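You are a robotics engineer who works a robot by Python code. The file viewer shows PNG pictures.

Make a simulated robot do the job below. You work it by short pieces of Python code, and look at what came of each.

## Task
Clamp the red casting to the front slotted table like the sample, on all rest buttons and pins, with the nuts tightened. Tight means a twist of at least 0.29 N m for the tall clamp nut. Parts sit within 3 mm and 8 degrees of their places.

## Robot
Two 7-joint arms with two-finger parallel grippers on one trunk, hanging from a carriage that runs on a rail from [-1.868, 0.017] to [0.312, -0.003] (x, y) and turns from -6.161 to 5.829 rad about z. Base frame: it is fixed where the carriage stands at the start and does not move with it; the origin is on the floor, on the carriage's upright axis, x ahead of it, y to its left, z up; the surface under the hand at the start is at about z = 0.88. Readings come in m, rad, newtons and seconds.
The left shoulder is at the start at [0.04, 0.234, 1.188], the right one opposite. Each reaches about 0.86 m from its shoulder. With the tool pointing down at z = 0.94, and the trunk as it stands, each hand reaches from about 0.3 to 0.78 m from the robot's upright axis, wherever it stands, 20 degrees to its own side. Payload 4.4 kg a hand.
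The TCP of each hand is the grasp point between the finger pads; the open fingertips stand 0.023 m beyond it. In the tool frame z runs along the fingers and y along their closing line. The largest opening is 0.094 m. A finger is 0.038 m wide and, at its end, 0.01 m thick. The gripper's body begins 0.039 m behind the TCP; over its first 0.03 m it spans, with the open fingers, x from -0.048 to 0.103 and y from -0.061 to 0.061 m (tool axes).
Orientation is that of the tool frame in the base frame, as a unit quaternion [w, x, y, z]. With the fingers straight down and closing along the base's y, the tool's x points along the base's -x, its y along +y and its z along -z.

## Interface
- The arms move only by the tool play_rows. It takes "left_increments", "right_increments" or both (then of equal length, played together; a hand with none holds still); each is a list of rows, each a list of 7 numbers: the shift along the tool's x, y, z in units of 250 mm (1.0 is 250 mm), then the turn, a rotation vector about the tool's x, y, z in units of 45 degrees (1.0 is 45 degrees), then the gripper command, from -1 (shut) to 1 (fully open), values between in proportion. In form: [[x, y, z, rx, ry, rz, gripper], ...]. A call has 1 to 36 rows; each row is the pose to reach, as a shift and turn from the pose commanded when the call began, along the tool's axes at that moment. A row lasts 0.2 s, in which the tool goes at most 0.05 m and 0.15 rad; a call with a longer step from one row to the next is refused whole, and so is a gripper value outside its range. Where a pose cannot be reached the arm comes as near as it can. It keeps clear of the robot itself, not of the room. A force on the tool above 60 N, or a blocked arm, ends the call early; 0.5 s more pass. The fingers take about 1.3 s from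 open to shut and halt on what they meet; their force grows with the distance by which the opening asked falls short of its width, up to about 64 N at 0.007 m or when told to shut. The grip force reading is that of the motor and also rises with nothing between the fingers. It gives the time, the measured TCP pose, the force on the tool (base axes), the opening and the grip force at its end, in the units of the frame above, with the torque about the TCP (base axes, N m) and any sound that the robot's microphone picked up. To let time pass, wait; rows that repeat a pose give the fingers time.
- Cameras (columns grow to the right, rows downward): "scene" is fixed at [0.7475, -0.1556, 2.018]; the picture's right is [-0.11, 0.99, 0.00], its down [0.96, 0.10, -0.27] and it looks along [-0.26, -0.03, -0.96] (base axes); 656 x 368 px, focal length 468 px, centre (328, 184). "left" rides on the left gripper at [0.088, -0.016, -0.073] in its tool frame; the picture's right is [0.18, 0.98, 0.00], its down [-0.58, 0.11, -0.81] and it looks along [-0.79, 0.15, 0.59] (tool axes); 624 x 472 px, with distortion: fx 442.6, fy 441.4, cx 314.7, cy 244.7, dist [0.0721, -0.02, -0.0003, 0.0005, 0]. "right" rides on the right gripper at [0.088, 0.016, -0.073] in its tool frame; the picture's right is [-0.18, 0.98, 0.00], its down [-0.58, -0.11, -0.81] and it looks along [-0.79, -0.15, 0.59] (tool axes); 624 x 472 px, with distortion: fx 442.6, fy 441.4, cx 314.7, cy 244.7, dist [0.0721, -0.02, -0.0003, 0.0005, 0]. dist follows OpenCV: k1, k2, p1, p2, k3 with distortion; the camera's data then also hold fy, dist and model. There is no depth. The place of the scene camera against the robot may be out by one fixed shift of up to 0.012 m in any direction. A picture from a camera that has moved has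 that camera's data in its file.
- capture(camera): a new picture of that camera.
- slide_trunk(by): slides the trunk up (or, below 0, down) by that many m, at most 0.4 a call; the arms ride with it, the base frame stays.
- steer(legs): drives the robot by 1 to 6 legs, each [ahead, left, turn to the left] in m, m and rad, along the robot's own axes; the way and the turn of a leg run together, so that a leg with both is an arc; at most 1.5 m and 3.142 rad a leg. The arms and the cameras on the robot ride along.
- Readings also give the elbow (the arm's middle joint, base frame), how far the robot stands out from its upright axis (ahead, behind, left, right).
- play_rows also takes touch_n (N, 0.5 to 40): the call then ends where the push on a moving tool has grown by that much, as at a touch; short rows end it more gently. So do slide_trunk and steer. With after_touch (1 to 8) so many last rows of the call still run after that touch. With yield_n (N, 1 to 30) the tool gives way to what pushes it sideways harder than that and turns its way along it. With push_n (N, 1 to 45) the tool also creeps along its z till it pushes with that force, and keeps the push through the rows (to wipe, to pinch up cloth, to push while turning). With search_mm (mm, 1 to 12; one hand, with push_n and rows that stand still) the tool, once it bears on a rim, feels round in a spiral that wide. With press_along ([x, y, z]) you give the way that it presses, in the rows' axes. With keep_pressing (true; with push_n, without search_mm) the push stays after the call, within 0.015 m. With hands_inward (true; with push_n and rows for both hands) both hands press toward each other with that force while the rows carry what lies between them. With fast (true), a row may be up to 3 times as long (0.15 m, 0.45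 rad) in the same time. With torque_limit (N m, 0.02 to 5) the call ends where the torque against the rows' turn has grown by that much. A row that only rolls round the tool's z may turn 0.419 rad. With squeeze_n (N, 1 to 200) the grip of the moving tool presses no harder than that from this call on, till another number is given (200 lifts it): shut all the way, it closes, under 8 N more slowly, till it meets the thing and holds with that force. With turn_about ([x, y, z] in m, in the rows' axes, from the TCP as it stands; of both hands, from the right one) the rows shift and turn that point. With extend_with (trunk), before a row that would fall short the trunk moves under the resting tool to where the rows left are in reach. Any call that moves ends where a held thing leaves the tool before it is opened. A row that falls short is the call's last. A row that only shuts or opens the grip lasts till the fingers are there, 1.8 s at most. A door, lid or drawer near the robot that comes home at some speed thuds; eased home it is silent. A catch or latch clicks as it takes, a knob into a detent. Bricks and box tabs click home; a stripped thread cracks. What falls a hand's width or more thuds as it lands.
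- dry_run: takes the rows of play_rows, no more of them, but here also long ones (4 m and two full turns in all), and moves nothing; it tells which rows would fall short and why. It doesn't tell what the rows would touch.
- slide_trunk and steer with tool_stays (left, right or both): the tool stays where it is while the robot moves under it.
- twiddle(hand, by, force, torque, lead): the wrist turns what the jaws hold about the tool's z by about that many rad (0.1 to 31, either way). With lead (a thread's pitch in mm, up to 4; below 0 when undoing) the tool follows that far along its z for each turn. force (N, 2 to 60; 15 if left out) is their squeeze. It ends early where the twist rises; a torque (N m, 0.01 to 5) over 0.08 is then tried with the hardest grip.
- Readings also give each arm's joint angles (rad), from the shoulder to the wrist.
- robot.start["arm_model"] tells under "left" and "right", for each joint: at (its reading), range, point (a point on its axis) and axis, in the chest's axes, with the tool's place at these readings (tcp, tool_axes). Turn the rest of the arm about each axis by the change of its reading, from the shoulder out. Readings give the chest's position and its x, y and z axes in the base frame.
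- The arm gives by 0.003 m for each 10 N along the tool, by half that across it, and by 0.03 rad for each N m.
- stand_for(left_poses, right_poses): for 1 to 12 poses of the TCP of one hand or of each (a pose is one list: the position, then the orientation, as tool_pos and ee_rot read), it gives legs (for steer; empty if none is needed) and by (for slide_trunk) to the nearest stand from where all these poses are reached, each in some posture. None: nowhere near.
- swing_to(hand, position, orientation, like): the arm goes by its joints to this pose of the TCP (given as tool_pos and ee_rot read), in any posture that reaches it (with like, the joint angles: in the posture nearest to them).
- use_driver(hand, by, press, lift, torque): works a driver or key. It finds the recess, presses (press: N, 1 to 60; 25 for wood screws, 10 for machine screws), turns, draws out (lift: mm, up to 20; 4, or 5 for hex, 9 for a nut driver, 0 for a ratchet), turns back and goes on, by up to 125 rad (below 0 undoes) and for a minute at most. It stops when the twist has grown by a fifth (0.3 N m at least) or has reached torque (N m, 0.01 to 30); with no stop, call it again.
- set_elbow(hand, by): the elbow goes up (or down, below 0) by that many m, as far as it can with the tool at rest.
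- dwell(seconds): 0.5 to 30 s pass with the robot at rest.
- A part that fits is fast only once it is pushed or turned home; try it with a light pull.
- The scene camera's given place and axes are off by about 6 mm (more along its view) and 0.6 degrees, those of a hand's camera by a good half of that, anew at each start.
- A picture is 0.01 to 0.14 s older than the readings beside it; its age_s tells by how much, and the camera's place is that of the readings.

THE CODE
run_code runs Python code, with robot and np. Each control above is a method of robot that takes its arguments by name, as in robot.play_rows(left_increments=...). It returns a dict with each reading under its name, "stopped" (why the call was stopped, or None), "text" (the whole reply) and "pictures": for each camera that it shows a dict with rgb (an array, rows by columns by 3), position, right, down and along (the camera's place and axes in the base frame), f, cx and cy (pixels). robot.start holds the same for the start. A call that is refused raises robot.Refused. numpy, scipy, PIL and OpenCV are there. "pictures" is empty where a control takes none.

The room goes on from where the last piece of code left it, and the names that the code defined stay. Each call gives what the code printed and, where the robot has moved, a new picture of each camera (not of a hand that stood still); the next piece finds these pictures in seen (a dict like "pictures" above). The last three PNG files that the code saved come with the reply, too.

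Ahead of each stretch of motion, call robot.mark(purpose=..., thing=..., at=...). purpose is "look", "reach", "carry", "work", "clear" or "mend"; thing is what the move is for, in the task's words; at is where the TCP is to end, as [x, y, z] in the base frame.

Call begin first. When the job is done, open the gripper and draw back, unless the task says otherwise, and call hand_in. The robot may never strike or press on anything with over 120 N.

Request:
begin()

```text
The code runs in /workdir/runs/start0.
time: 0.0
left_tool_pos: [0.448, 0.0008, 1.2007]
left_ee_rot: [0.0, 0.0, 1.0, 0.0]
left_contact_force: [0.2, 1.0, -0.5]
left_wrist_torque: [0.01, 0.0, 0.03]
left_finger_gap: 0.0942
left_grip_force: 0.2
left_joint angles: [1.621, 0.229, -1.127, 1.731, 1.703, -2.011, 1.545]
left_elbow: [0.4102, 0.2898, 1.222]
right_tool_pos: [0.4559, -0.4282, 1.1481]
right_ee_rot: [0.0, 0.0, 1.0, -0.001]
right_contact_force: [0.6, 0.4, -0.6]
right_wrist_torque: [0.02, -0.01, -0.03]
right_finger_gap: 0.0941
right_grip_force: 0.1
right_joint angles: [1.337, 1.197, -0.92, 1.841, 1.602, -2.011, 0.621]
right_elbow: [0.2017, -0.5728, 1.1699]
trunk travel left (down, up): [-0.325, 0.445]
robot x, y, heading: [0.0005, -0.0002, 0.007]
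stands out: [0.512, 0.094, 0.361, 0.652]
chest position: [-0.0006, 0.0009, 1.1886]
chest axes: [[1.0, 0.0, 0.0], [0.0, 1.0, 0.0], [0.0, 0.0, 1.0]]
at 0 s; pictures: scene, right, left
```

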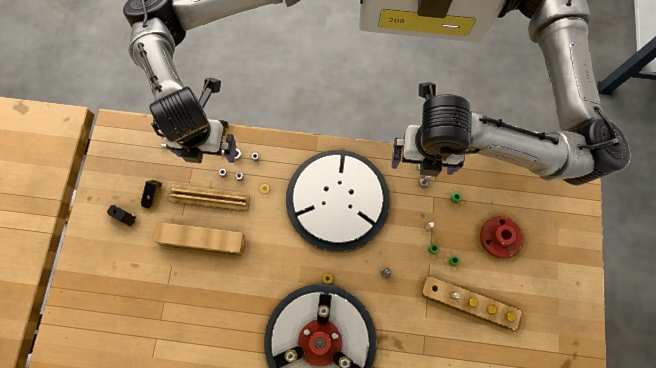

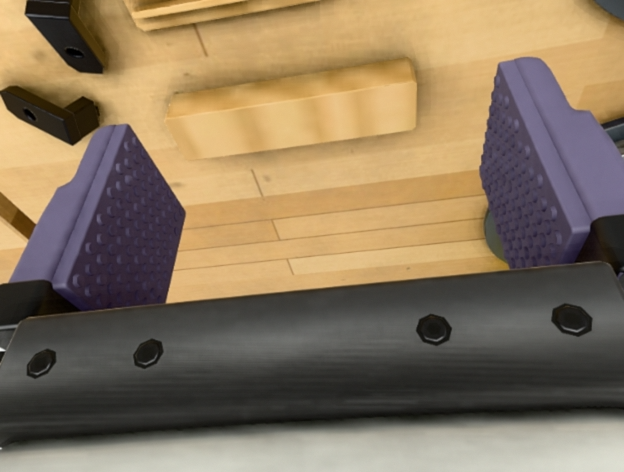

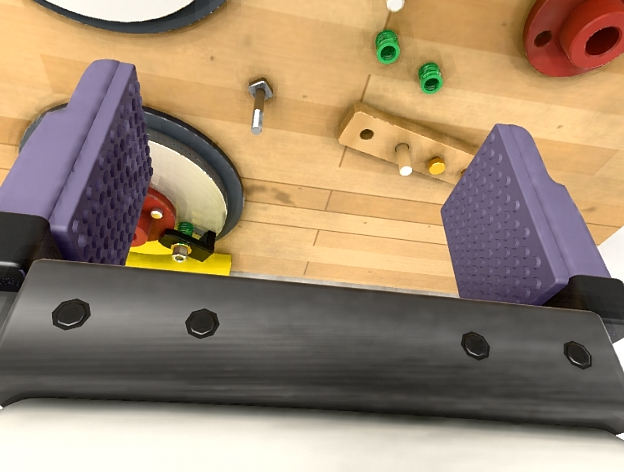

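```python
import cv2, numpy as np
from PIL import Image
print(robot.start.keys())
P=robot.start['pictures']
for k,v in P.items():
    print(k,{a:(b if a!='rgb' else b.shape) for a,b in v.items()})
def save(name,img,box=None,s=3):
    if box is not None:
        img=img[box[1]:box[3],box[0]:box[2]]
    Image.fromarray(cv2.resize(img,None,fx=s,fy=s,interpolation=cv2.INTER_CUBIC)).save(name)
sc=P['scene']['rgb']
save('a.png',sc,(90,110,330,290),5)
save('b.png',sc,(330,130,570,368),5)
save('c.png',sc,(240,130,420,368),5)
print(robot.start['text'])
print(robot.start['arm_model'])
```

```text
dict_keys(['stopped', 'text', 'time', 'left_tool_pos', 'left_ee_rot', 'left_contact_force', 'left_wrist_torque', 'left_finger_gap', 'left_grip_force', 'left_joint angles', 'left_elbow', 'right_tool_pos', 'right_ee_rot', 'right_contact_force', 'right_wrist_torque', 'right_finger_gap', 'right_grip_force', 'right_joint angles', 'right_elbow', 'trunk travel left (down, up)', 'robot x, y, heading', 'stands out', 'chest position', 'chest axes', 'pictures', 'arm_model'])
scene {'position': array([ 0.7475, -0.1556,  2.018 ]), 'right': array([-0.1087,  0.9941,  0.    ]), 'down': array([ 0.9582,  0.1048, -0.2663]), 'along': array([-0.2647, -0.029 , -0.9639]), 'f': 468.2, 'cx': 328.0, 'cy': 184.0, 'age_s': 0.044, 'rgb': (368, 656, 3)}
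right {'position': array([ 0.3686, -0.4123,  1.2197]), 'right': array([ 0.1819,  0.9833, -0.0025]), 'down': array([ 0.5819, -0.1056,  0.8064]), 'along': array([ 0.7927, -0.1481, -0.5914]), 'f': 442.6, 'cx': 314.7, 'cy': 244.7, 'fy': 441.4, 'dist': array([ 0.0721, -0.02  , -0.0003,  0.0005,  0.    ]), 'model': 'radial', 'age_s': 0.028, 'rgb': (472, 624, 3)}
left {'position': array([ 0.3602, -0.0157,  1.2736]), 'right': array([-1.828e-01,  9.832e-01, -4.000e-04]), 'down': array([0.5817, 0.1085, 0.8061]), 'along': array([ 0.7926,  0.1471, -0.5917]), 'f': 442.6, 'cx': 314.7, 'cy': 244.7, 'fy': 441.4, 'dist': array([ 0.0721, -0.02  , -0.0003,  0.0005,  0.    ]), 'model': 'radial', 'age_s': 0.022, 'rgb': (472, 624, 3)}
time: 0.0
left_tool_pos: [0.448, 0.0008, 1.2007]
left_ee_rot: [0.0, 0.0, 1.0, 0.0]
left_contact_force: [0.2, 1.0, -0.5]
left_wrist_torque: [0.01, 0.0, 0.03]
left_finger_gap: 0.0942
left_grip_force: 0.2
left_joint angles: [1.621, 0.229, -1.127, 1.731, 1.703, -2.011, 1.545]
left_elbow: [0.4102, 0.2898, 1.222]
right_tool_pos: [0.4559, -0.4282, 1.1481]
right_ee_rot: [0.0, 0.0, 1.0, -0.001]
right_contact_force: [0.6, 0.4, -0.6]
right_wrist_torque: [0.02, -0.01, -0.03]
right_finger_gap: 0.0941
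right_grip_force: 0.1
right_joint angles: [1.337, 1.197, -0.92, 1.841, 1.602, -2.011, 0.621]
right_elbow: [0.2017, -0.5728, 1.1699]
trunk travel left (down, up): [-0.325, 0.445]
robot x, y, heading: [0.0005, -0.0002, 0.007]
stands out: [0.512, 0.094, 0.361, 0.652]
chest position: [-0.0006, 0.0009, 1.1886]
chest axes: [[1.0, 0.0, 0.0], [0.0, 1.0, 0.0], [0.0, 0.0, 1.0]]
{'left': {'at': [1.62228, 0.22846, -1.12766, 1.73172, 1.70379, -2.0101, 1.54444], 'range': [[-1.15192, 2.96706], [-0.40143, 2.56563], [-2.56563, 2.56563], [0.03491, 2.51327], [-2.86234, 2.86234], [-2.00713, 2.00713], [-3.00197, 3.00197]], 'point': [[0.04, 0.1614, 0.0], [0.04, 0.2343, 0.0], [0.1493, 0.2598, 0.0057], [0.41, 0.2916, 0.0325], [0.4434, 0.2, 0.0805], [0.4487, -0.0003, 0.1746], [0.4487, -0.0003, 0.1196]], 'axis': [[0.0, -1.0, 0.0], [-0.0515, 0.0, 0.9987], [-0.9727, -0.2265, -0.0501], [0.1435, -0.4177, -0.8972], [-0.024, 0.9048, -0.4251], [-0.9997, -0.0264, 0.0002], [0.0002, -0.0002, 1.0]], 'slides': [False, False, False, False, False, False, False], 'tcp': [0.4487, -0.0003, 0.0126], 'tool_axes': [[-1.0, -0.0001, 0.0002], [-0.0001, 1.0, 0.0002], [-0.0002, 0.0002, -1.0]]}, 'right': {'at': [1.33675, 1.19799, -0.92014, 1.8408, 1.60308, -2.00992, 0.62134], 'range': [[-1.15192, 2.96706], [-0.40143, 2.56563], [-2.56563, 2.56563], [0.03491, 2.51327], [-2.86234, 2.86234], [-2.00713, 2.00713], [-3.00197, 3.00197]], 'point': [[0.04, -0.1614, 0.0], [0.04, -0.2344, 0.0], [0.0798, -0.339, -0.0095], [0.1996, -0.5741, -0.0186], [0.2941, -0.5447, 0.0266], [0.4569, -0.4279, 0.1207], [0.4569, -0.428, 0.0657]], 'axis': [[0.0, -1.0, 0.0], [-0.2319, 0.0, -0.9727], [0.3543, -0.9313, -0.0845], [-0.3643, -0.2207, 0.9048], [0.7355, 0.5278, 0.4249], [0.5827, -0.8127, 0.0008], [0.0001, -0.0009, -1.0]], 'slides': [False, False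, False, False, False, False, False], 'tcp': [0.4569, -0.4281, -0.0413], 'tool_axes': [[-1.0, -0.0007, -0.0001], [-0.0007, 1.0, -0.0009], [0.0001, -0.0009, -1.0]]}}
at 0 s; pictures: a.png, b.png, c.png
```

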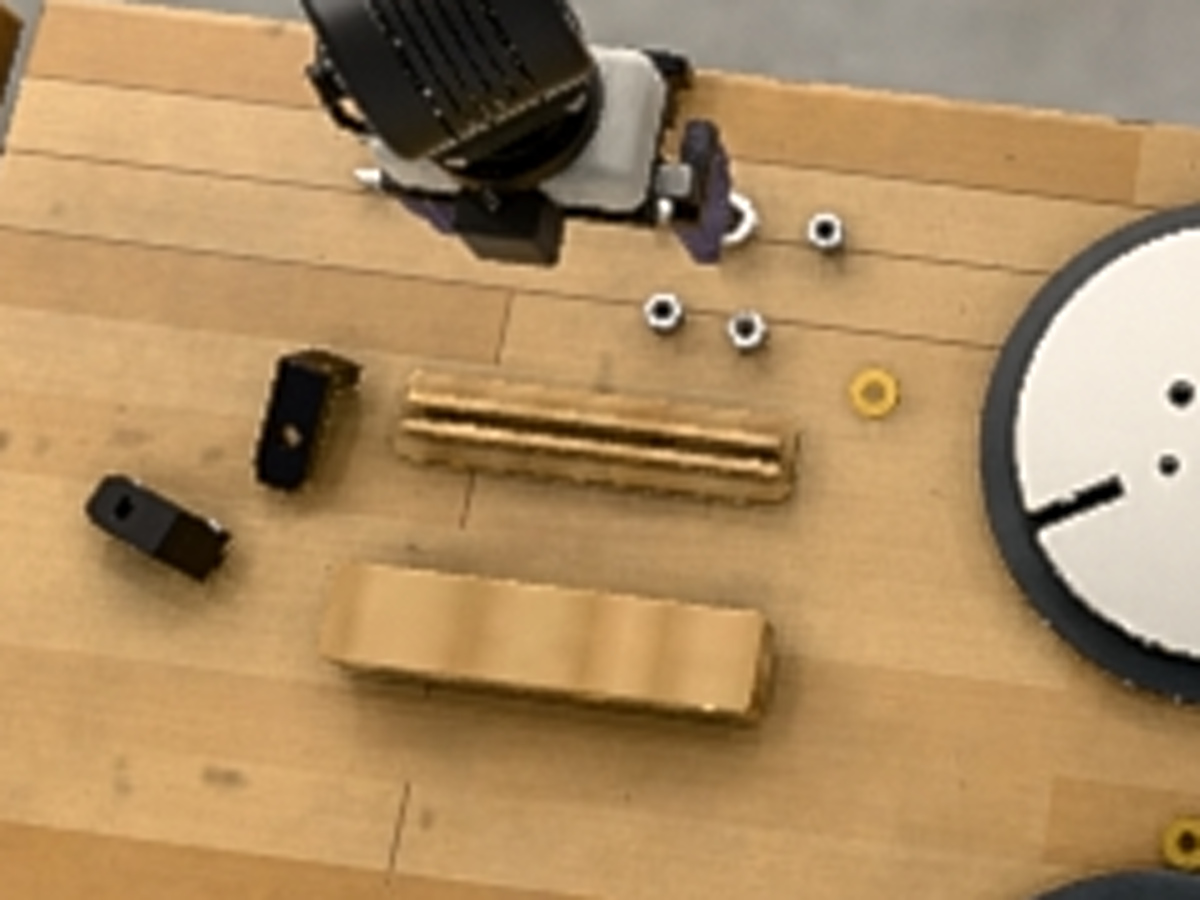

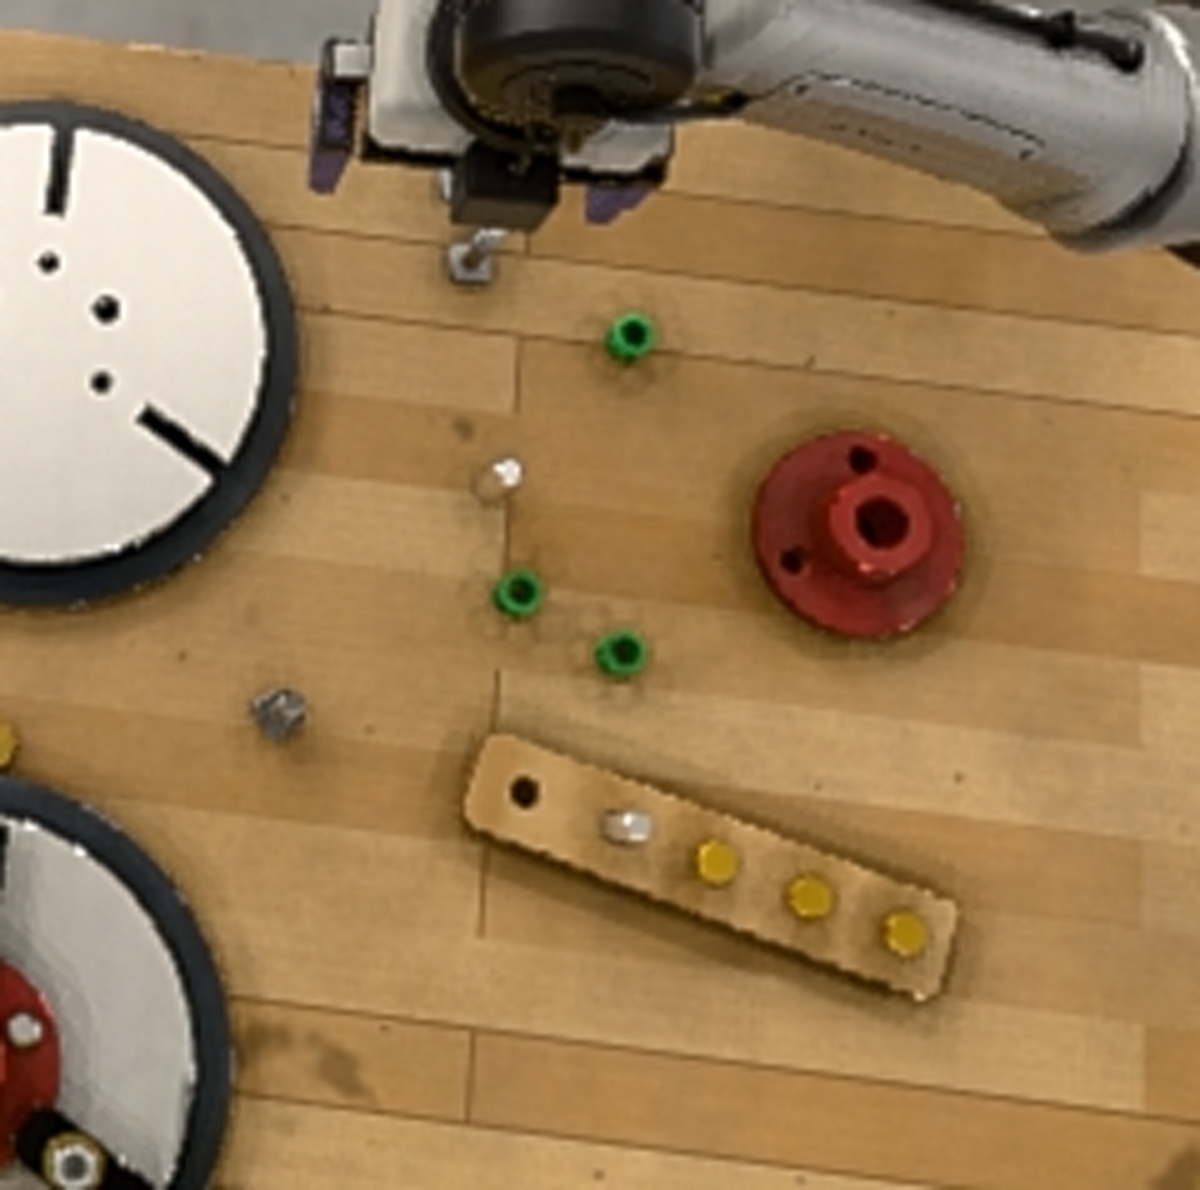

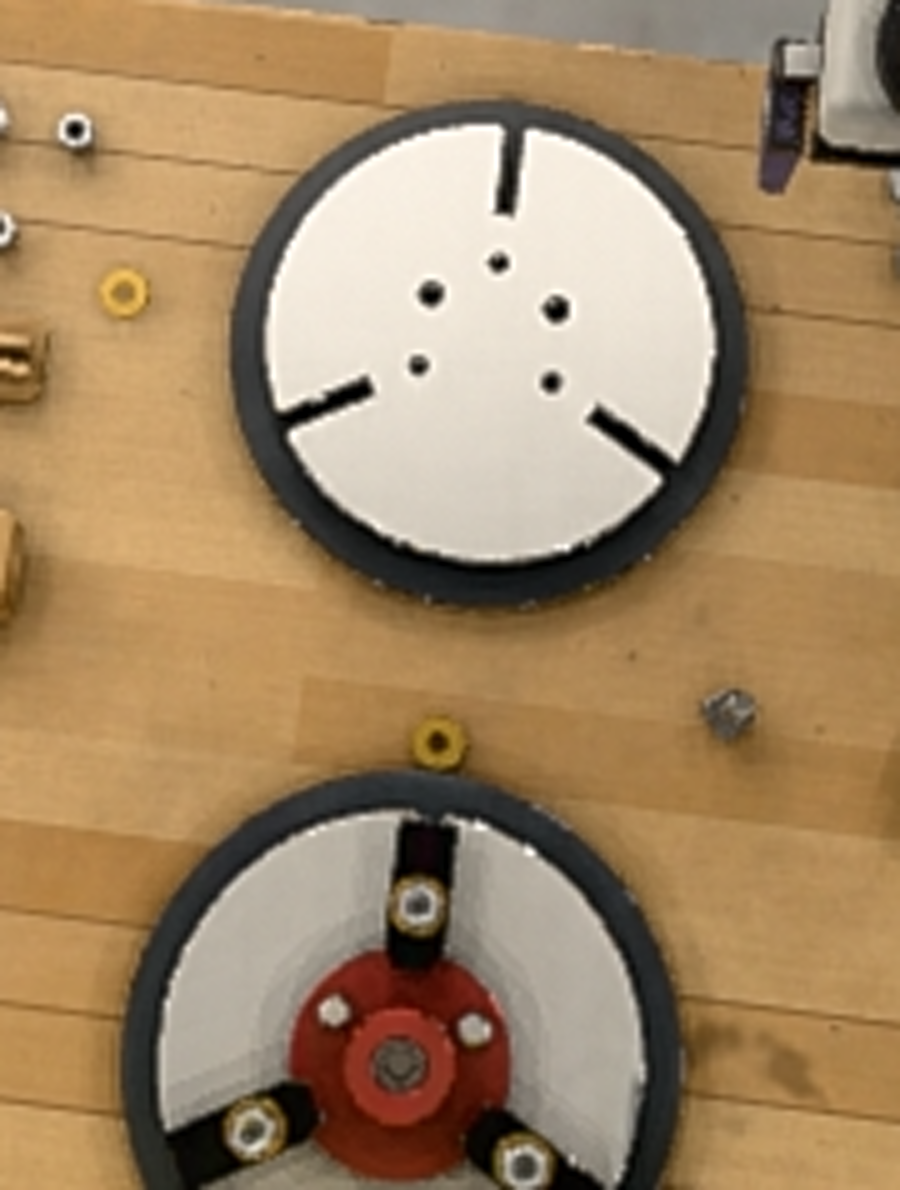

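```python
def cap(cam,n=1):
    ims=[]
    for i in range(n):
        r=robot.capture(camera=cam)
        p=r['pictures'][cam]; ims.append(p['rgb'].astype(np.float32))
    p=dict(p); p['rgb']=np.clip(np.mean(ims,0),0,255).astype(np.uint8); p['rgbf']=np.mean(ims,0)
    return p
S0=cap('scene',8); L0=cap('left',4); R0=cap('right',4)
save('a.png',S0['rgb'],None,2.5)
save('b.png',L0['rgb'],(0,0,624,300),2.5)
save('c.png',R0['rgb'],(0,0,624,300),2.5)
```

```text
at 0 s; pictures: a.png, b.png, c.png
```

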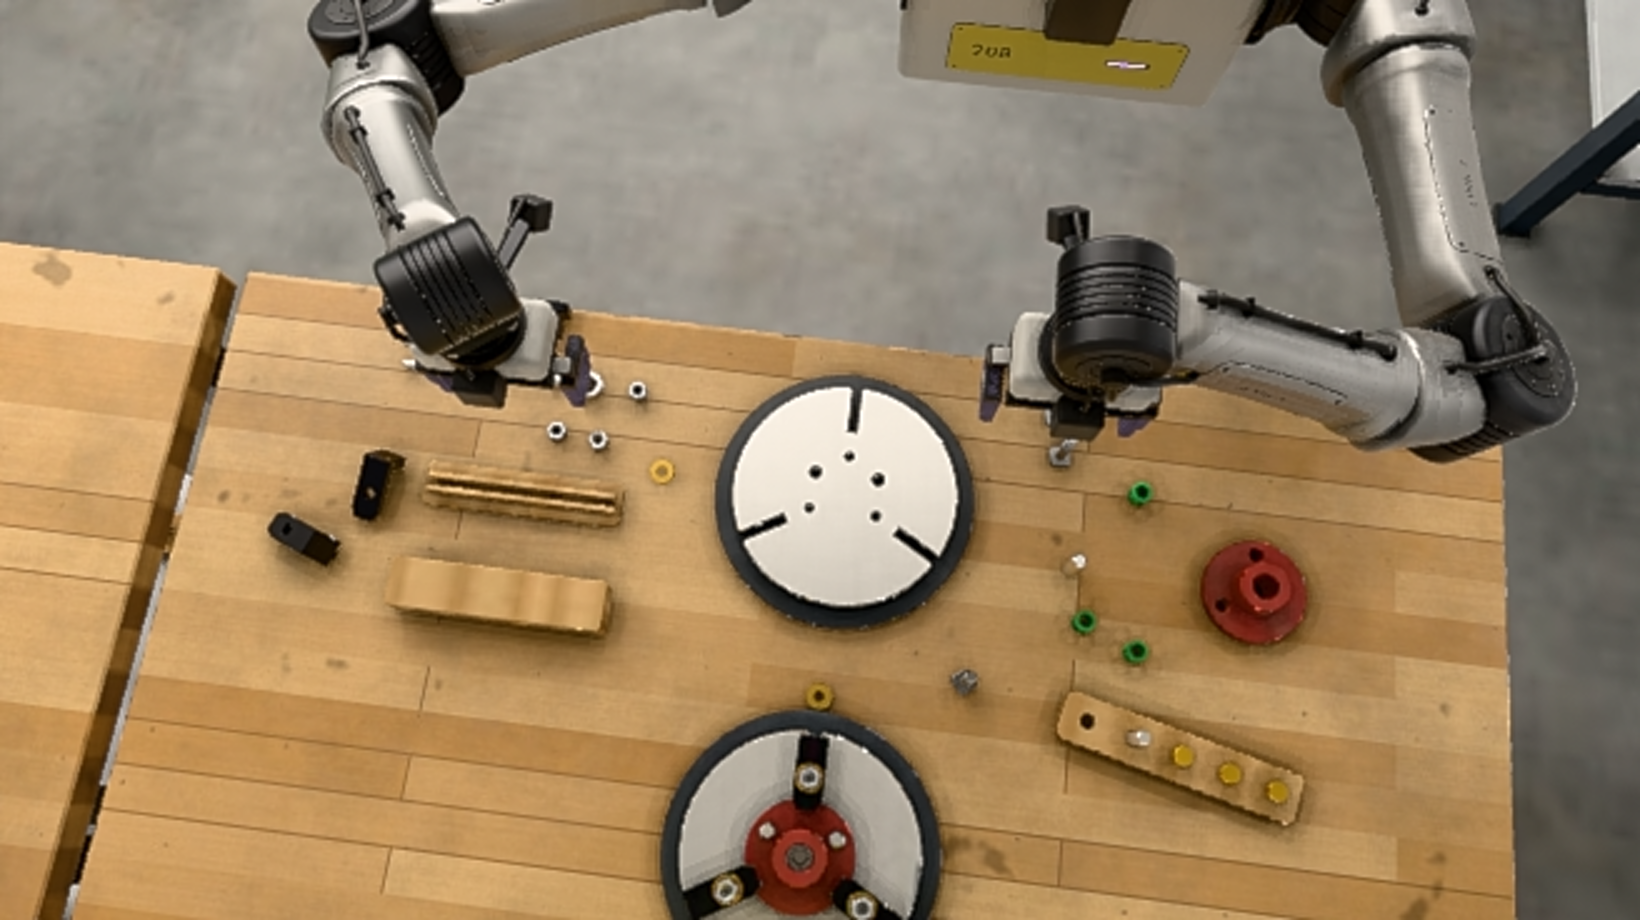

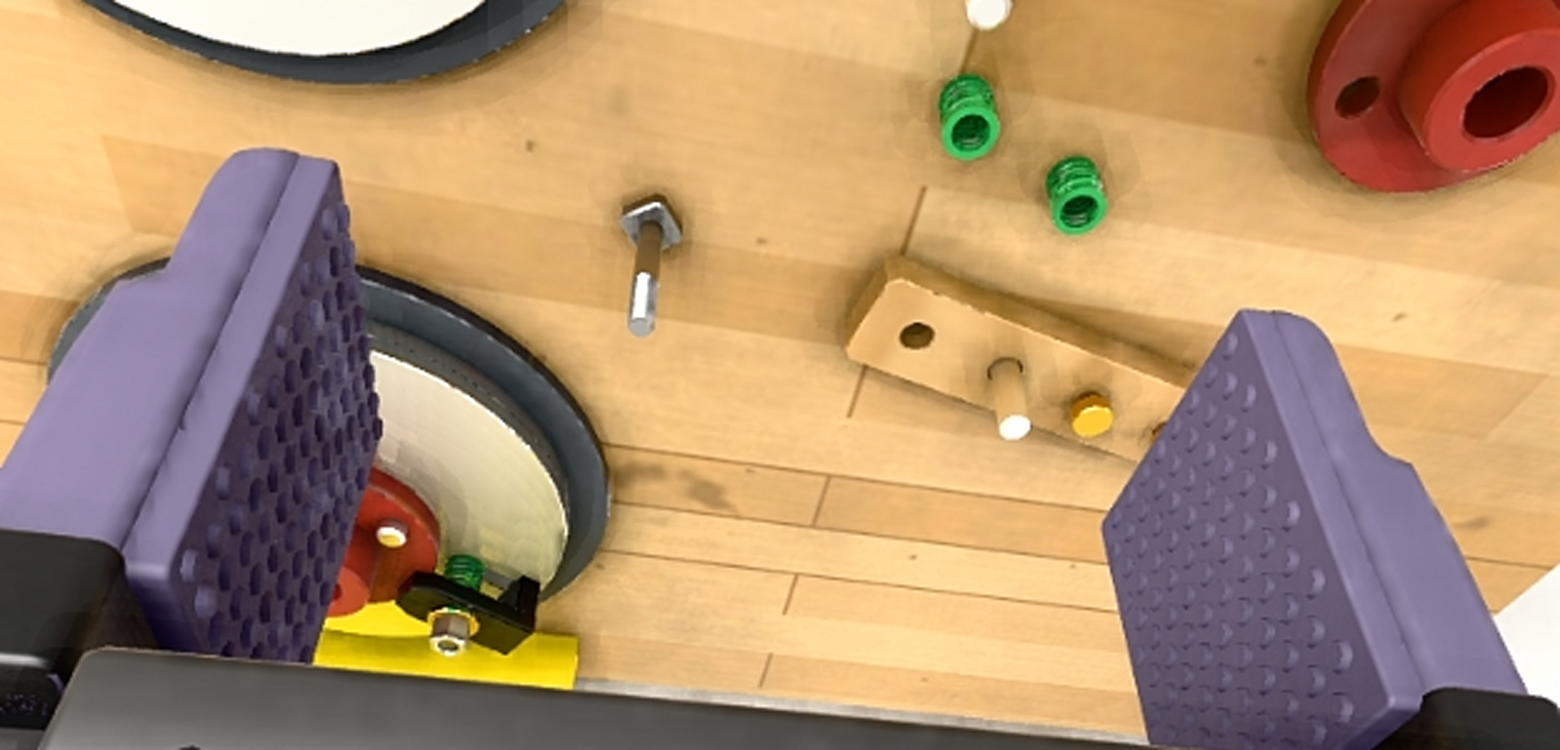

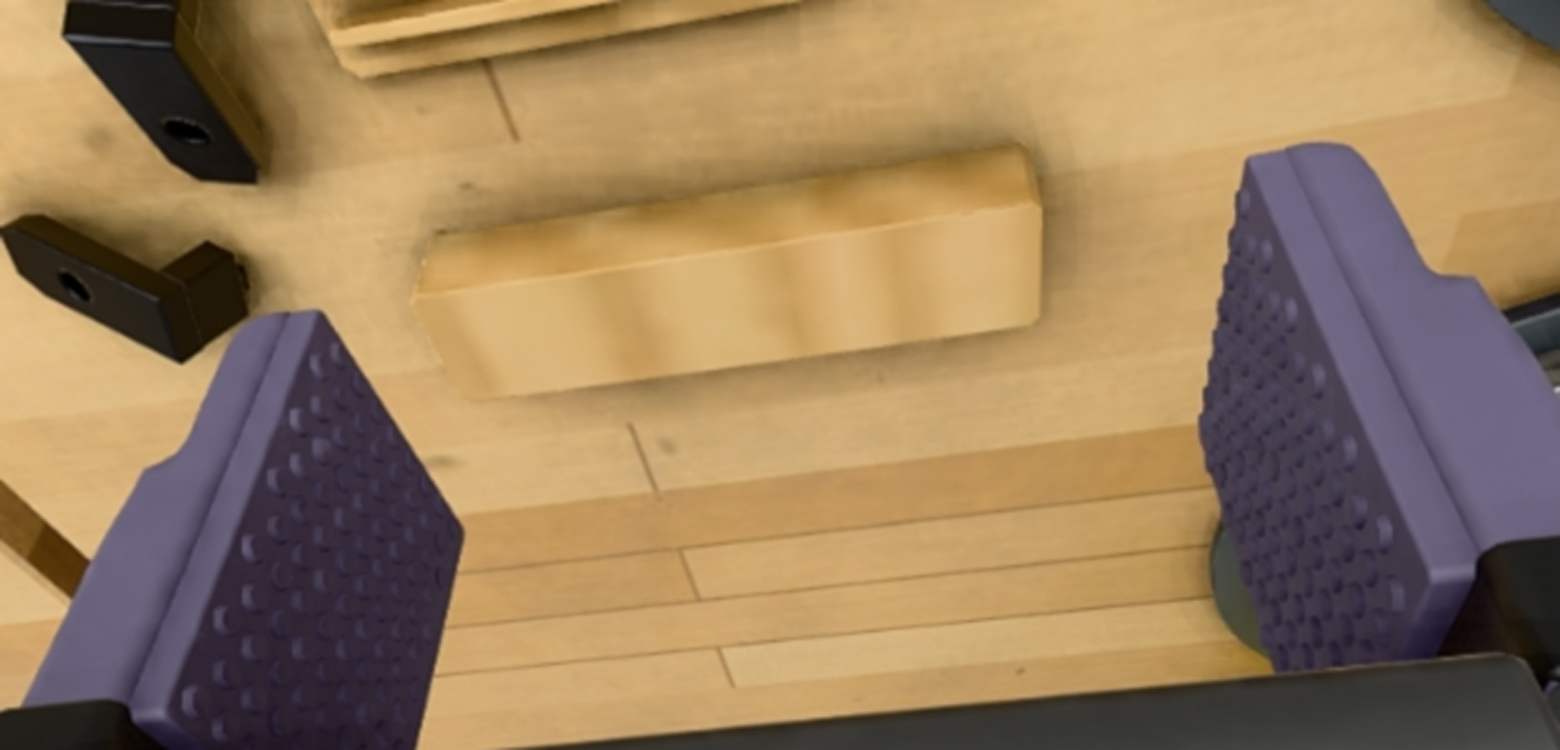

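```python
from scipy.spatial.transform import Rotation as Rot
def ray(p,u,v):
    if 'dist' in p:
        K=np.array([[p['f'],0,p['cx']],[0,p.get('fy',p['f']),p['cy']],[0,0,1.]])
        xy=cv2.undistortPoints(np.array([[[u,v]]],float),K,np.array(p['dist'],float))[0,0]
    else:
        xy=((u-p['cx'])/p['f'],(v-p['cy'])/p['f'])
    d=np.array(p['along'])+xy[0]*np.array(p['right'])+xy[1]*np.array(p['down'])
    return np.array(p['position'],float),d/np.linalg.norm(d)
def onz(p,u,v,z):
    o,d=ray(p,u,v); return o+d*(z-o[2])/d[2]
def proj(p,X):
    X=np.atleast_2d(X)-np.array(p['position'])
    x=X@np.array(p['right']);y=X@np.array(p['down']);z=X@np.array(p['along'])
    x=x/z;y=y/z
    if 'dist' in p:
        k1,k2,p1,p2,k3=p['dist']; r2=x*x+y*y; s=1+k1*r2+k2*r2*r2+k3*r2**3
        x,y=x*s+2*p1*x*y+p2*(r2+2*x*x),y*s+p1*(r2+2*y*y)+2*p2*x*y
    return np.stack([p['cx']+p['f']*x,p['cy']+p.get('fy',p['f'])*y],1).squeeze()
def tri(obs):
    A=np.zeros((3,3));b=np.zeros(3)
    for p,u,v in obs:
        o,d=ray(p,u,v);M=np.eye(3)-np.outer(d,d);A+=M;b+=M@o
    X=np.linalg.solve(A,b)
    return X,[np.round(proj(p,X)-(u,v),1) for p,u,v in obs]
np.set_printoptions(precision=4,suppress=True,linewidth=160)
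def zoom(name,p,box,s=6,gamma=1.0,step=10):
    img=p['rgb'] if isinstance(p,dict) else p
    x0,y0,x1,y1=[int(a) for a in box]
    x0=max(x0,0);y0=max(y0,0);x1=min(x1,img.shape[1]);y1=min(y1,img.shape[0])
    im=cv2.resize(img[y0:y1,x0:x1],None,fx=s,fy=s,interpolation=cv2.INTER_CUBIC)
    if gamma!=1: im=(255*(im/255.)**gamma).astype(np.uint8)
    im=np.ascontiguousarray(im)
    for x in range((x0//step+1)*step,x1,step):
        X=int((x-x0+.5)*s); cv2.line(im,(X,0),(X,8),(0,0,255),1); cv2.putText(im,str(x),(X-12,20),0,0.38,(0,0,255),1)
    for y in range((y0//step+1)*step,y1,step):
        Y=int((y-y0+.5)*s); cv2.line(im,(0,Y),(8,Y),(0,0,255),1); cv2.putText(im,str(y),(10,Y+4),0,0.38,(0,0,255),1)
    if name: Image.fromarray(im).save(name)
    return im
pts={'tab':(338,198),'sample':(320,343),'cast':(502,237),'pinA':(429,226.5),'pinB':(454.5,295),'b1':(473,302),'b2':(492,309.5),'b3':(511,316.5),'bolt1':(385.5,273),'bolt2':(424,182.5),'sp1':(456,198),'sp2':(433.5,249),'sp3':(454,261),'w1':(265,188.5),'w2':(327.5,278),'w3':(237,153.5),'n1':(222.5,172.5),'n2':(239.5,176),'n3':(255,156),'c1':(150,193),'c2':(121,215)}
for k,(u,v) in pts.items(): print(k,onz(S0,u,v,0.88))
print(tri([(S0,434.5,288.3),(L0,916/2.5,335/2.5)]))
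print(tri([(S0,385.5,273),(L0,652/2.5,222/2.5)]))
zoom('a.png',S0,(260,270,385,368),10,0.7)
zoom('b.png',L0,(120,170,250,280),9,0.6)
zoom('c.png',R0,(0,0,130,160),7,0.55)
```

```text
tab [ 0.4684 -0.161   0.88  ]
sample [ 0.815  -0.1668  0.88  ]
cast [0.5224 0.2477 0.88  ]
pinA [0.5158 0.0689 0.88  ]
pinB [0.6734 0.1374 0.88  ]
b1 [0.6847 0.1814 0.88  ]
b2 [0.697  0.2262 0.88  ]
b3 [0.7081 0.2706 0.88  ]
bolt1 [ 0.6399 -0.0288  0.88  ]
bolt2 [0.4047 0.0506 0.88  ]
sp1 [0.4363 0.1323 0.88  ]
sp2 [0.5699 0.0827 0.88  ]
sp3 [0.5935 0.1332 0.88  ]
w1 [ 0.4639 -0.3461  0.88  ]
w2 [ 0.6667 -0.1657  0.88  ]
w3 [ 0.3796 -0.431   0.88  ]
n1 [ 0.434  -0.4594  0.88  ]
n2 [ 0.4385 -0.415   0.88  ]
n3 [ 0.3813 -0.384   0.88  ]
c1 [ 0.5068 -0.6311  0.88  ]
c2 [ 0.5699 -0.6908  0.88  ]
(array([0.6632, 0.0926, 0.8896]), [array([2.1, 0. ]), array([-4.5, -0.9])])
(array([ 0.6398, -0.024 ,  0.8727]), [array([1.6, 0.4]), array([-3.8, -1.4])])
at 0 s; pictures: a.png, b.png, c.png
```

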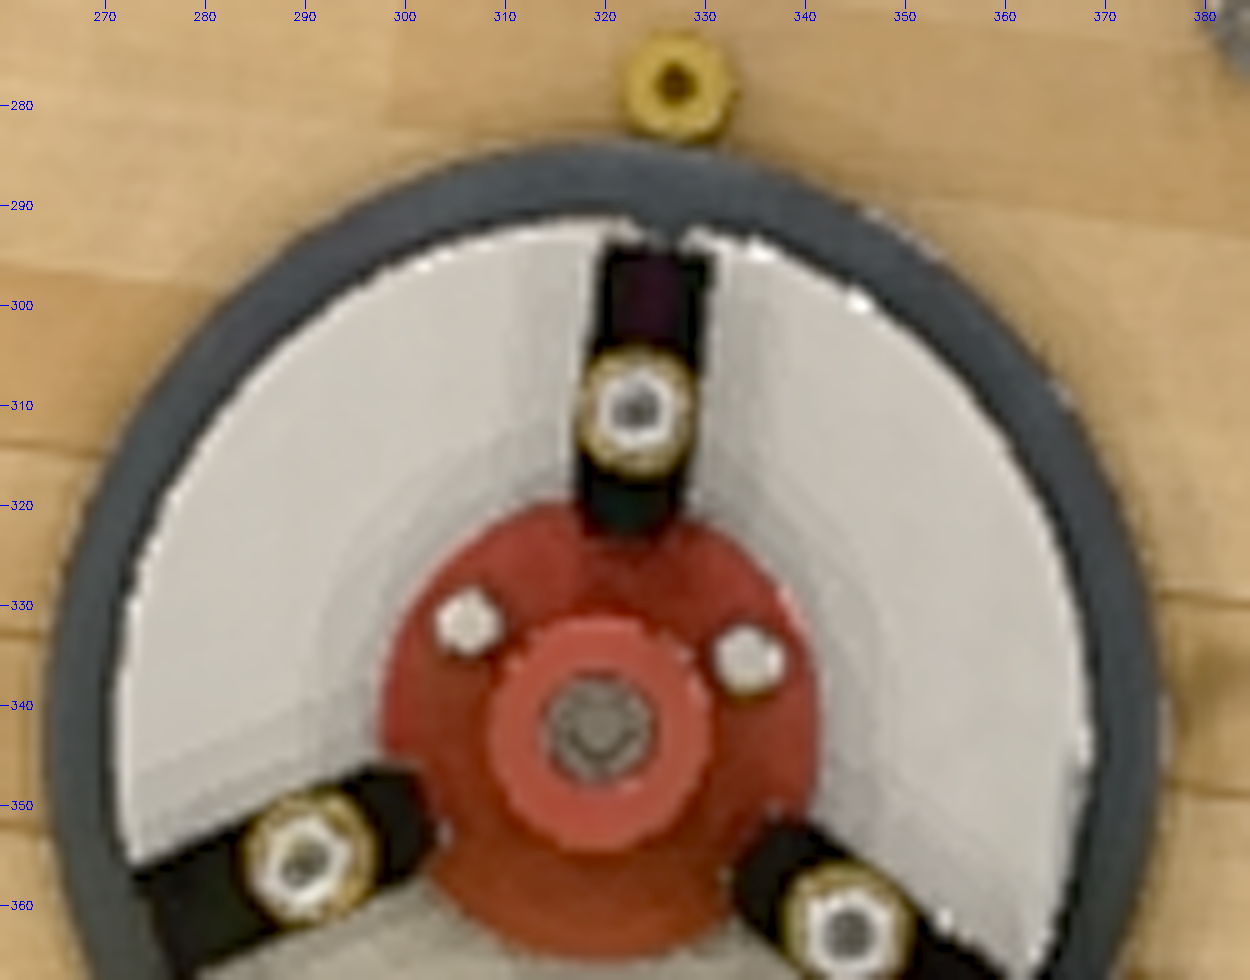

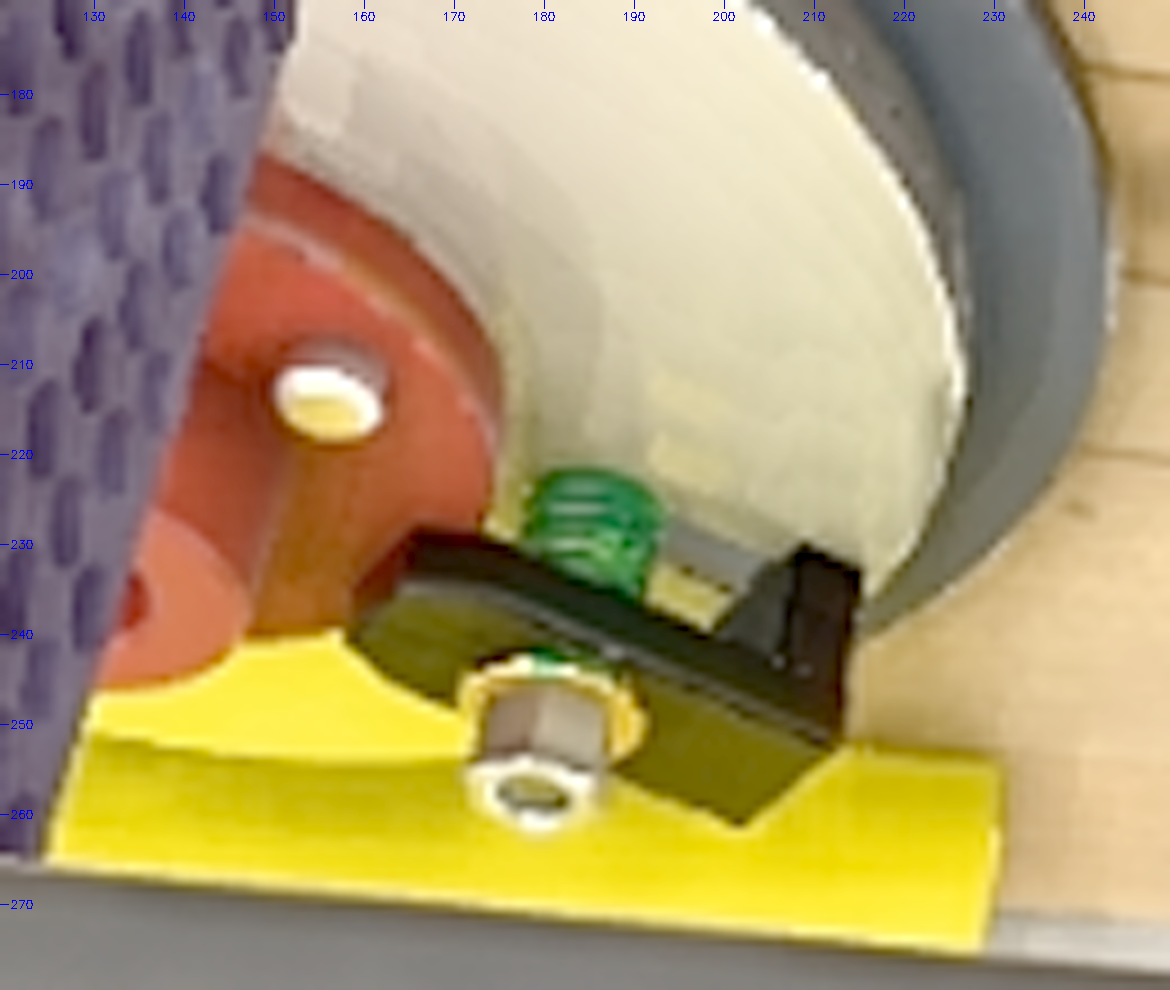

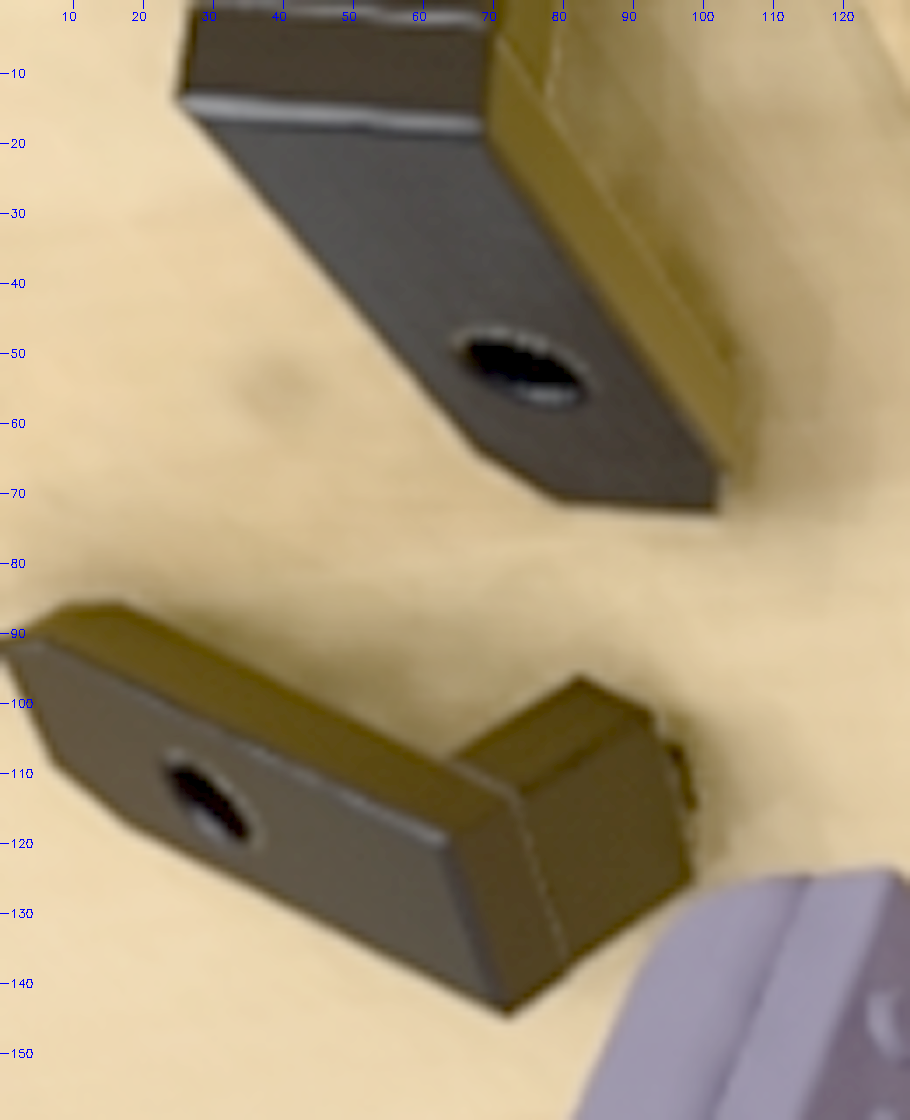

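```python
zoom('a.png',L0,(330,90,480,200),8,1.3)
zoom('b.png',S0,(285,148,392,253),10,1.0)
zoom('c.png',L0,(225,60,300,145),11,1.0)
```

```text
at 0 s; pictures: a.png, b.png, c.png
```

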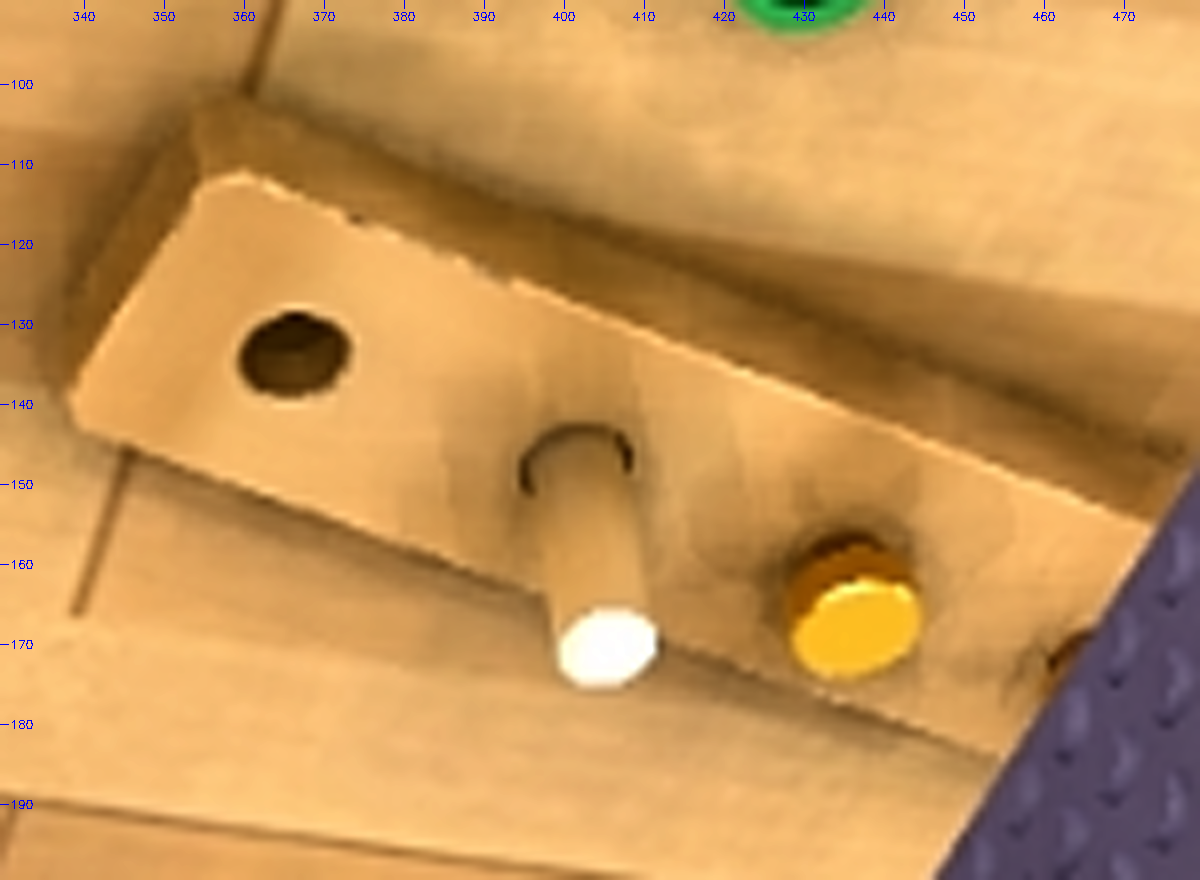

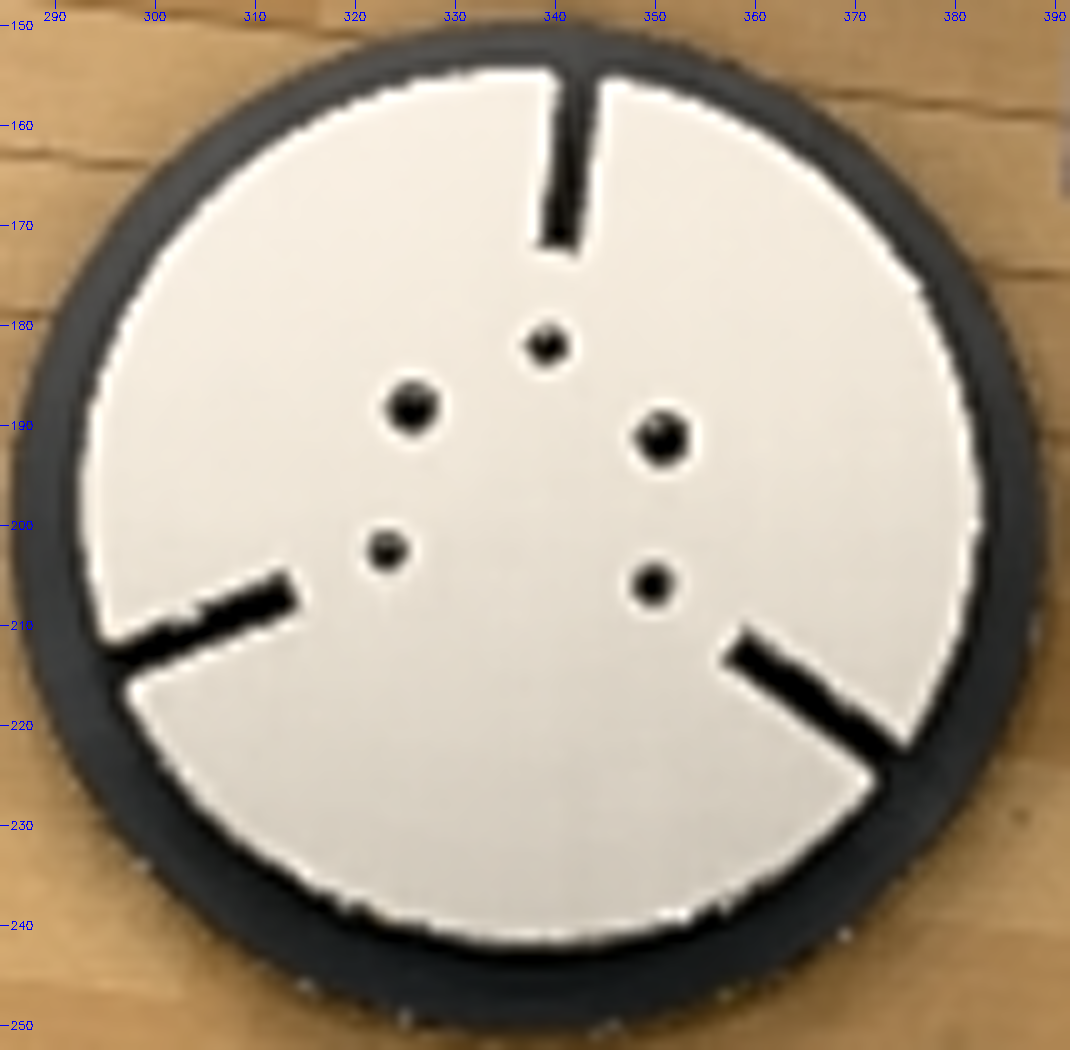

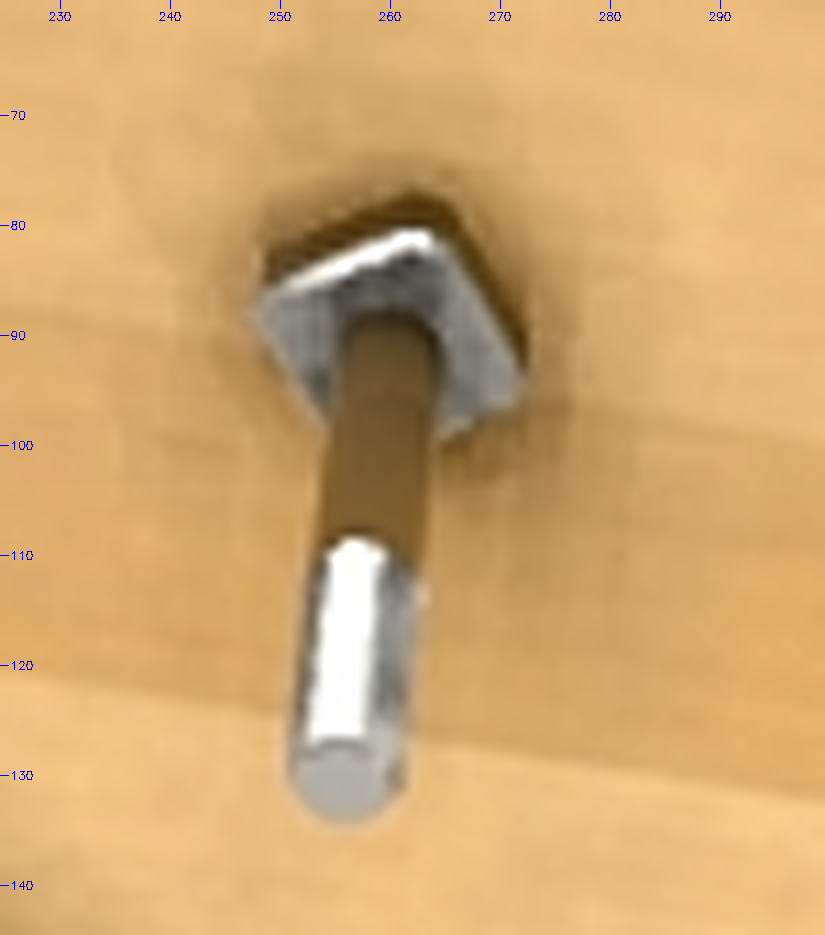

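```python
import pickle, time
from scipy.spatial.transform import Slerp
from scipy.optimize import least_squares
R0m=np.diag([-1.,1.,-1.])
def Ry(psi): return Rot.from_euler('z',psi,degrees=True).as_matrix()@R0m
def q2R(q): return Rot.from_quat([q[1],q[2],q[3],q[0]]).as_matrix()
def R2q(R):
    q=Rot.from_matrix(R).as_quat(); return [q[3],q[0],q[1],q[2]]
def yaw(R): return np.degrees(np.arctan2(-R[1,0],-R[0,0]))
ST={'r':robot.start}
CMD={}
for h in('left','right'):
    CMD[h]=dict(p=np.array(robot.start[h+'_tool_pos'],float),R=q2R(robot.start[h+'_ee_rot']),g=1.0)
def meas(h,r=None):
    r=r or ST['r']; return np.array(r[h+'_tool_pos'],float),q2R(r[h+'_ee_rot'])
def G(w): return float(np.clip(2*w/0.094-1,-1,1))
def mkrows(h,poses):
    c=CMD[h]; rows=[]
    for p,R,g in poses:
        d=c['R'].T@(np.array(p)-c['p'])/0.25
        w=Rot.from_matrix(c['R'].T@R).as_rotvec()/(np.pi/4)
        rows.append([*map(float,d),*map(float,w),float(g)])
    return rows
def path(h,wps,v=0.04,w=0.13,blend=0.03,g=None,gspan=(0,1),ease=True,nmin=1):
    """wps: list of (pos, yaw or R). Smooth path with rounded corners; v,w per row."""
    c=CMD[h]
    Ps=[c['p']]+[np.array(a[0],float) for a in wps]
    Rs=[c['R']]
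    for a in wps: Rs.append(Rs[-1] if a[1] is None else (Ry(a[1]) if np.isscalar(a[1]) else a[1]))
    dp=[];dr=[]
    for i in range(len(Ps)-1):
        rv=Rot.from_matrix(Rs[i].T@Rs[i+1]).as_rotvec()
        L=max(np.linalg.norm(Ps[i+1]-Ps[i]),np.linalg.norm(rv)*v/w,1e-4)
        n=max(2,int(L/0.001))
        for t in np.arange(n)/n:
            dp.append(Ps[i]+t*(Ps[i+1]-Ps[i])); dr.append(Rs[i]@Rot.from_rotvec(rv*t).as_matrix())
    dp.append(Ps[-1]);dr.append(Rs[-1]);dp=np.array(dp)
    k=int(blend/0.001/2)
    if k>0 and len(wps)>1:
        q=dp.copy()
        for i in range(len(dp)):
            kk=min(k,i,len(dp)-1-i); q[i]=dp[i-kk:i+kk+1].mean(0)
        dp=q
    RR=Rot.from_matrix(np.array(dr))
    ds=np.maximum(np.linalg.norm(np.diff(dp,axis=0),axis=1)/v,(RR[:-1].inv()*RR[1:]).magnitude()/w)+1e-9
    s=np.r_[0,np.cumsum(ds)]; T=s[-1]
    n=max(nmin,int(np.ceil(T+(1.0 if ease and T>1.5 else 0))))
    wt=np.ones(n)
    if ease and n>2: wt[0]=0.55;wt[-1]=0.45
    ss=np.cumsum(wt)/wt.sum()*T
    sl=Slerp(s,RR); g1=c['g'] if g is None else g
    out=[]
    for j,x in enumerate(ss):
        x=min(x,s[-1]); f=np.clip(((j+1)/n-gspan[0])/max(gspan[1]-gspan[0],1e-6),0,1)
        out.append((np.array([np.interp(x,s,dp[:,a]) for a in range(3)]),sl(x).as_matrix(),c['g']+(g1-c['g'])*f))
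    return out
LOG=[]
def report(r,hs):
    for h in hs:
        p,R=meas(h,r)
        print(h,'pos',p,'yaw %.1f'%yaw(R),'tilt',np.round(np.degrees(R[:2,2]),2),'err_mm',np.round((p-CMD[h]['p'])*1000,1),'F',r[h+'_contact_force'],'T',r[h+'_wrist_torque'],'gap',r[h+'_finger_gap'],'gf',r[h+'_grip_force'])
    print('t',r['time'],'stopped:',r['stopped'],'|',' / '.join(l for l in r['text'].split('\n') if not any(l.startswith(x) for x in('left_','right_','time','trunk travel','robot x','stands out','chest'))))
def play(pl=None,pr=None,quiet=False,**kw):
    a={}
    if pl and pr:
        n=max(len(pl),len(pr)); pl=pl+[pl[-1]]*(n-len(pl)); pr=pr+[pr[-1]]*(n-len(pr))
    if pl: a['left_increments']=mkrows('left',pl)
    if pr: a['right_increments']=mkrows('right',pr)
    r=robot.play_rows(**a,**kw); ST['r']=r; hs=[]
    for h,ps in(('left',pl),('right',pr)):
        if ps:
            hs.append(h); CMD[h]=dict(p=np.array(ps[-1][0]),R=ps[-1][1],g=ps[-1][2])
    if not quiet: report(r,hs)
    if r['stopped'] or any(k in kw for k in('push_n','yield_n')):
        for h in hs: sync(h)
    return r
def sync(h):
    p,R=meas(h); CMD[h]['p']=p; CMD[h]['R']=R
def P1(h,ps,**kw): return play(ps,None,**kw) if h=='left' else play(None,ps,**kw)
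def dry(h,wps):
    ps=[(np.array(p,float),Ry(y) if np.isscalar(y) else y,CMD[h]['g']) for p,y in wps]
    r=robot.dry_run(**{h+'_increments':mkrows(h,ps)}); print(r['text'])
PIC={}
def shot(name,h,n=3):
    p=cap(h,n); p['hand']=h
    if h!='scene':
        p['tcp'],p['Rt']=meas(h); p['gap']=ST['r'][h+'_finger_gap']; p['cmd']=dict(CMD[h])
    PIC[name]=p; return p
for nm,p,h in(('L0',L0,'left'),('R0',R0,'right')):
    p['hand']=h;p['tcp'],p['Rt']=meas(h);p['gap']=0.094;PIC[nm]=p
S0['hand']='scene';PIC['S0']=S0
print(repr(robot.start['left_tool_pos']),repr(robot.start['left_ee_rot']),L0['position'].tolist(),L0['right'].tolist())
print(tri([(S0,473,302),(L0,436.5,168)]))
print(tri([(S0,455.5,295),(L0,405.5,170.3)]))
dry('left',[((0.6,0.18,1.05),-45),((0.68,0.18,0.93),-45),((0.68,0.18,1.0),-45),((0.47,-0.16,1.0),-45),((0.43,-0.16,0.93),-45)])
```

```text
[0.448, 0.0008, 1.2007] [0.0, 0.0, 1.0, 0.0] [0.3602, -0.0157, 1.2736] [-0.1828, 0.9832, -0.0004]
(array([0.6847, 0.1793, 0.9044]), [array([ 2.2, -0.3]), array([-4.6, -0.6])])
(array([0.6747, 0.1348, 0.9257]), [array([ 3. , -0.3]), array([-6.4, -1. ])])
every row is in reach
at 0 s; pictures: scene
```

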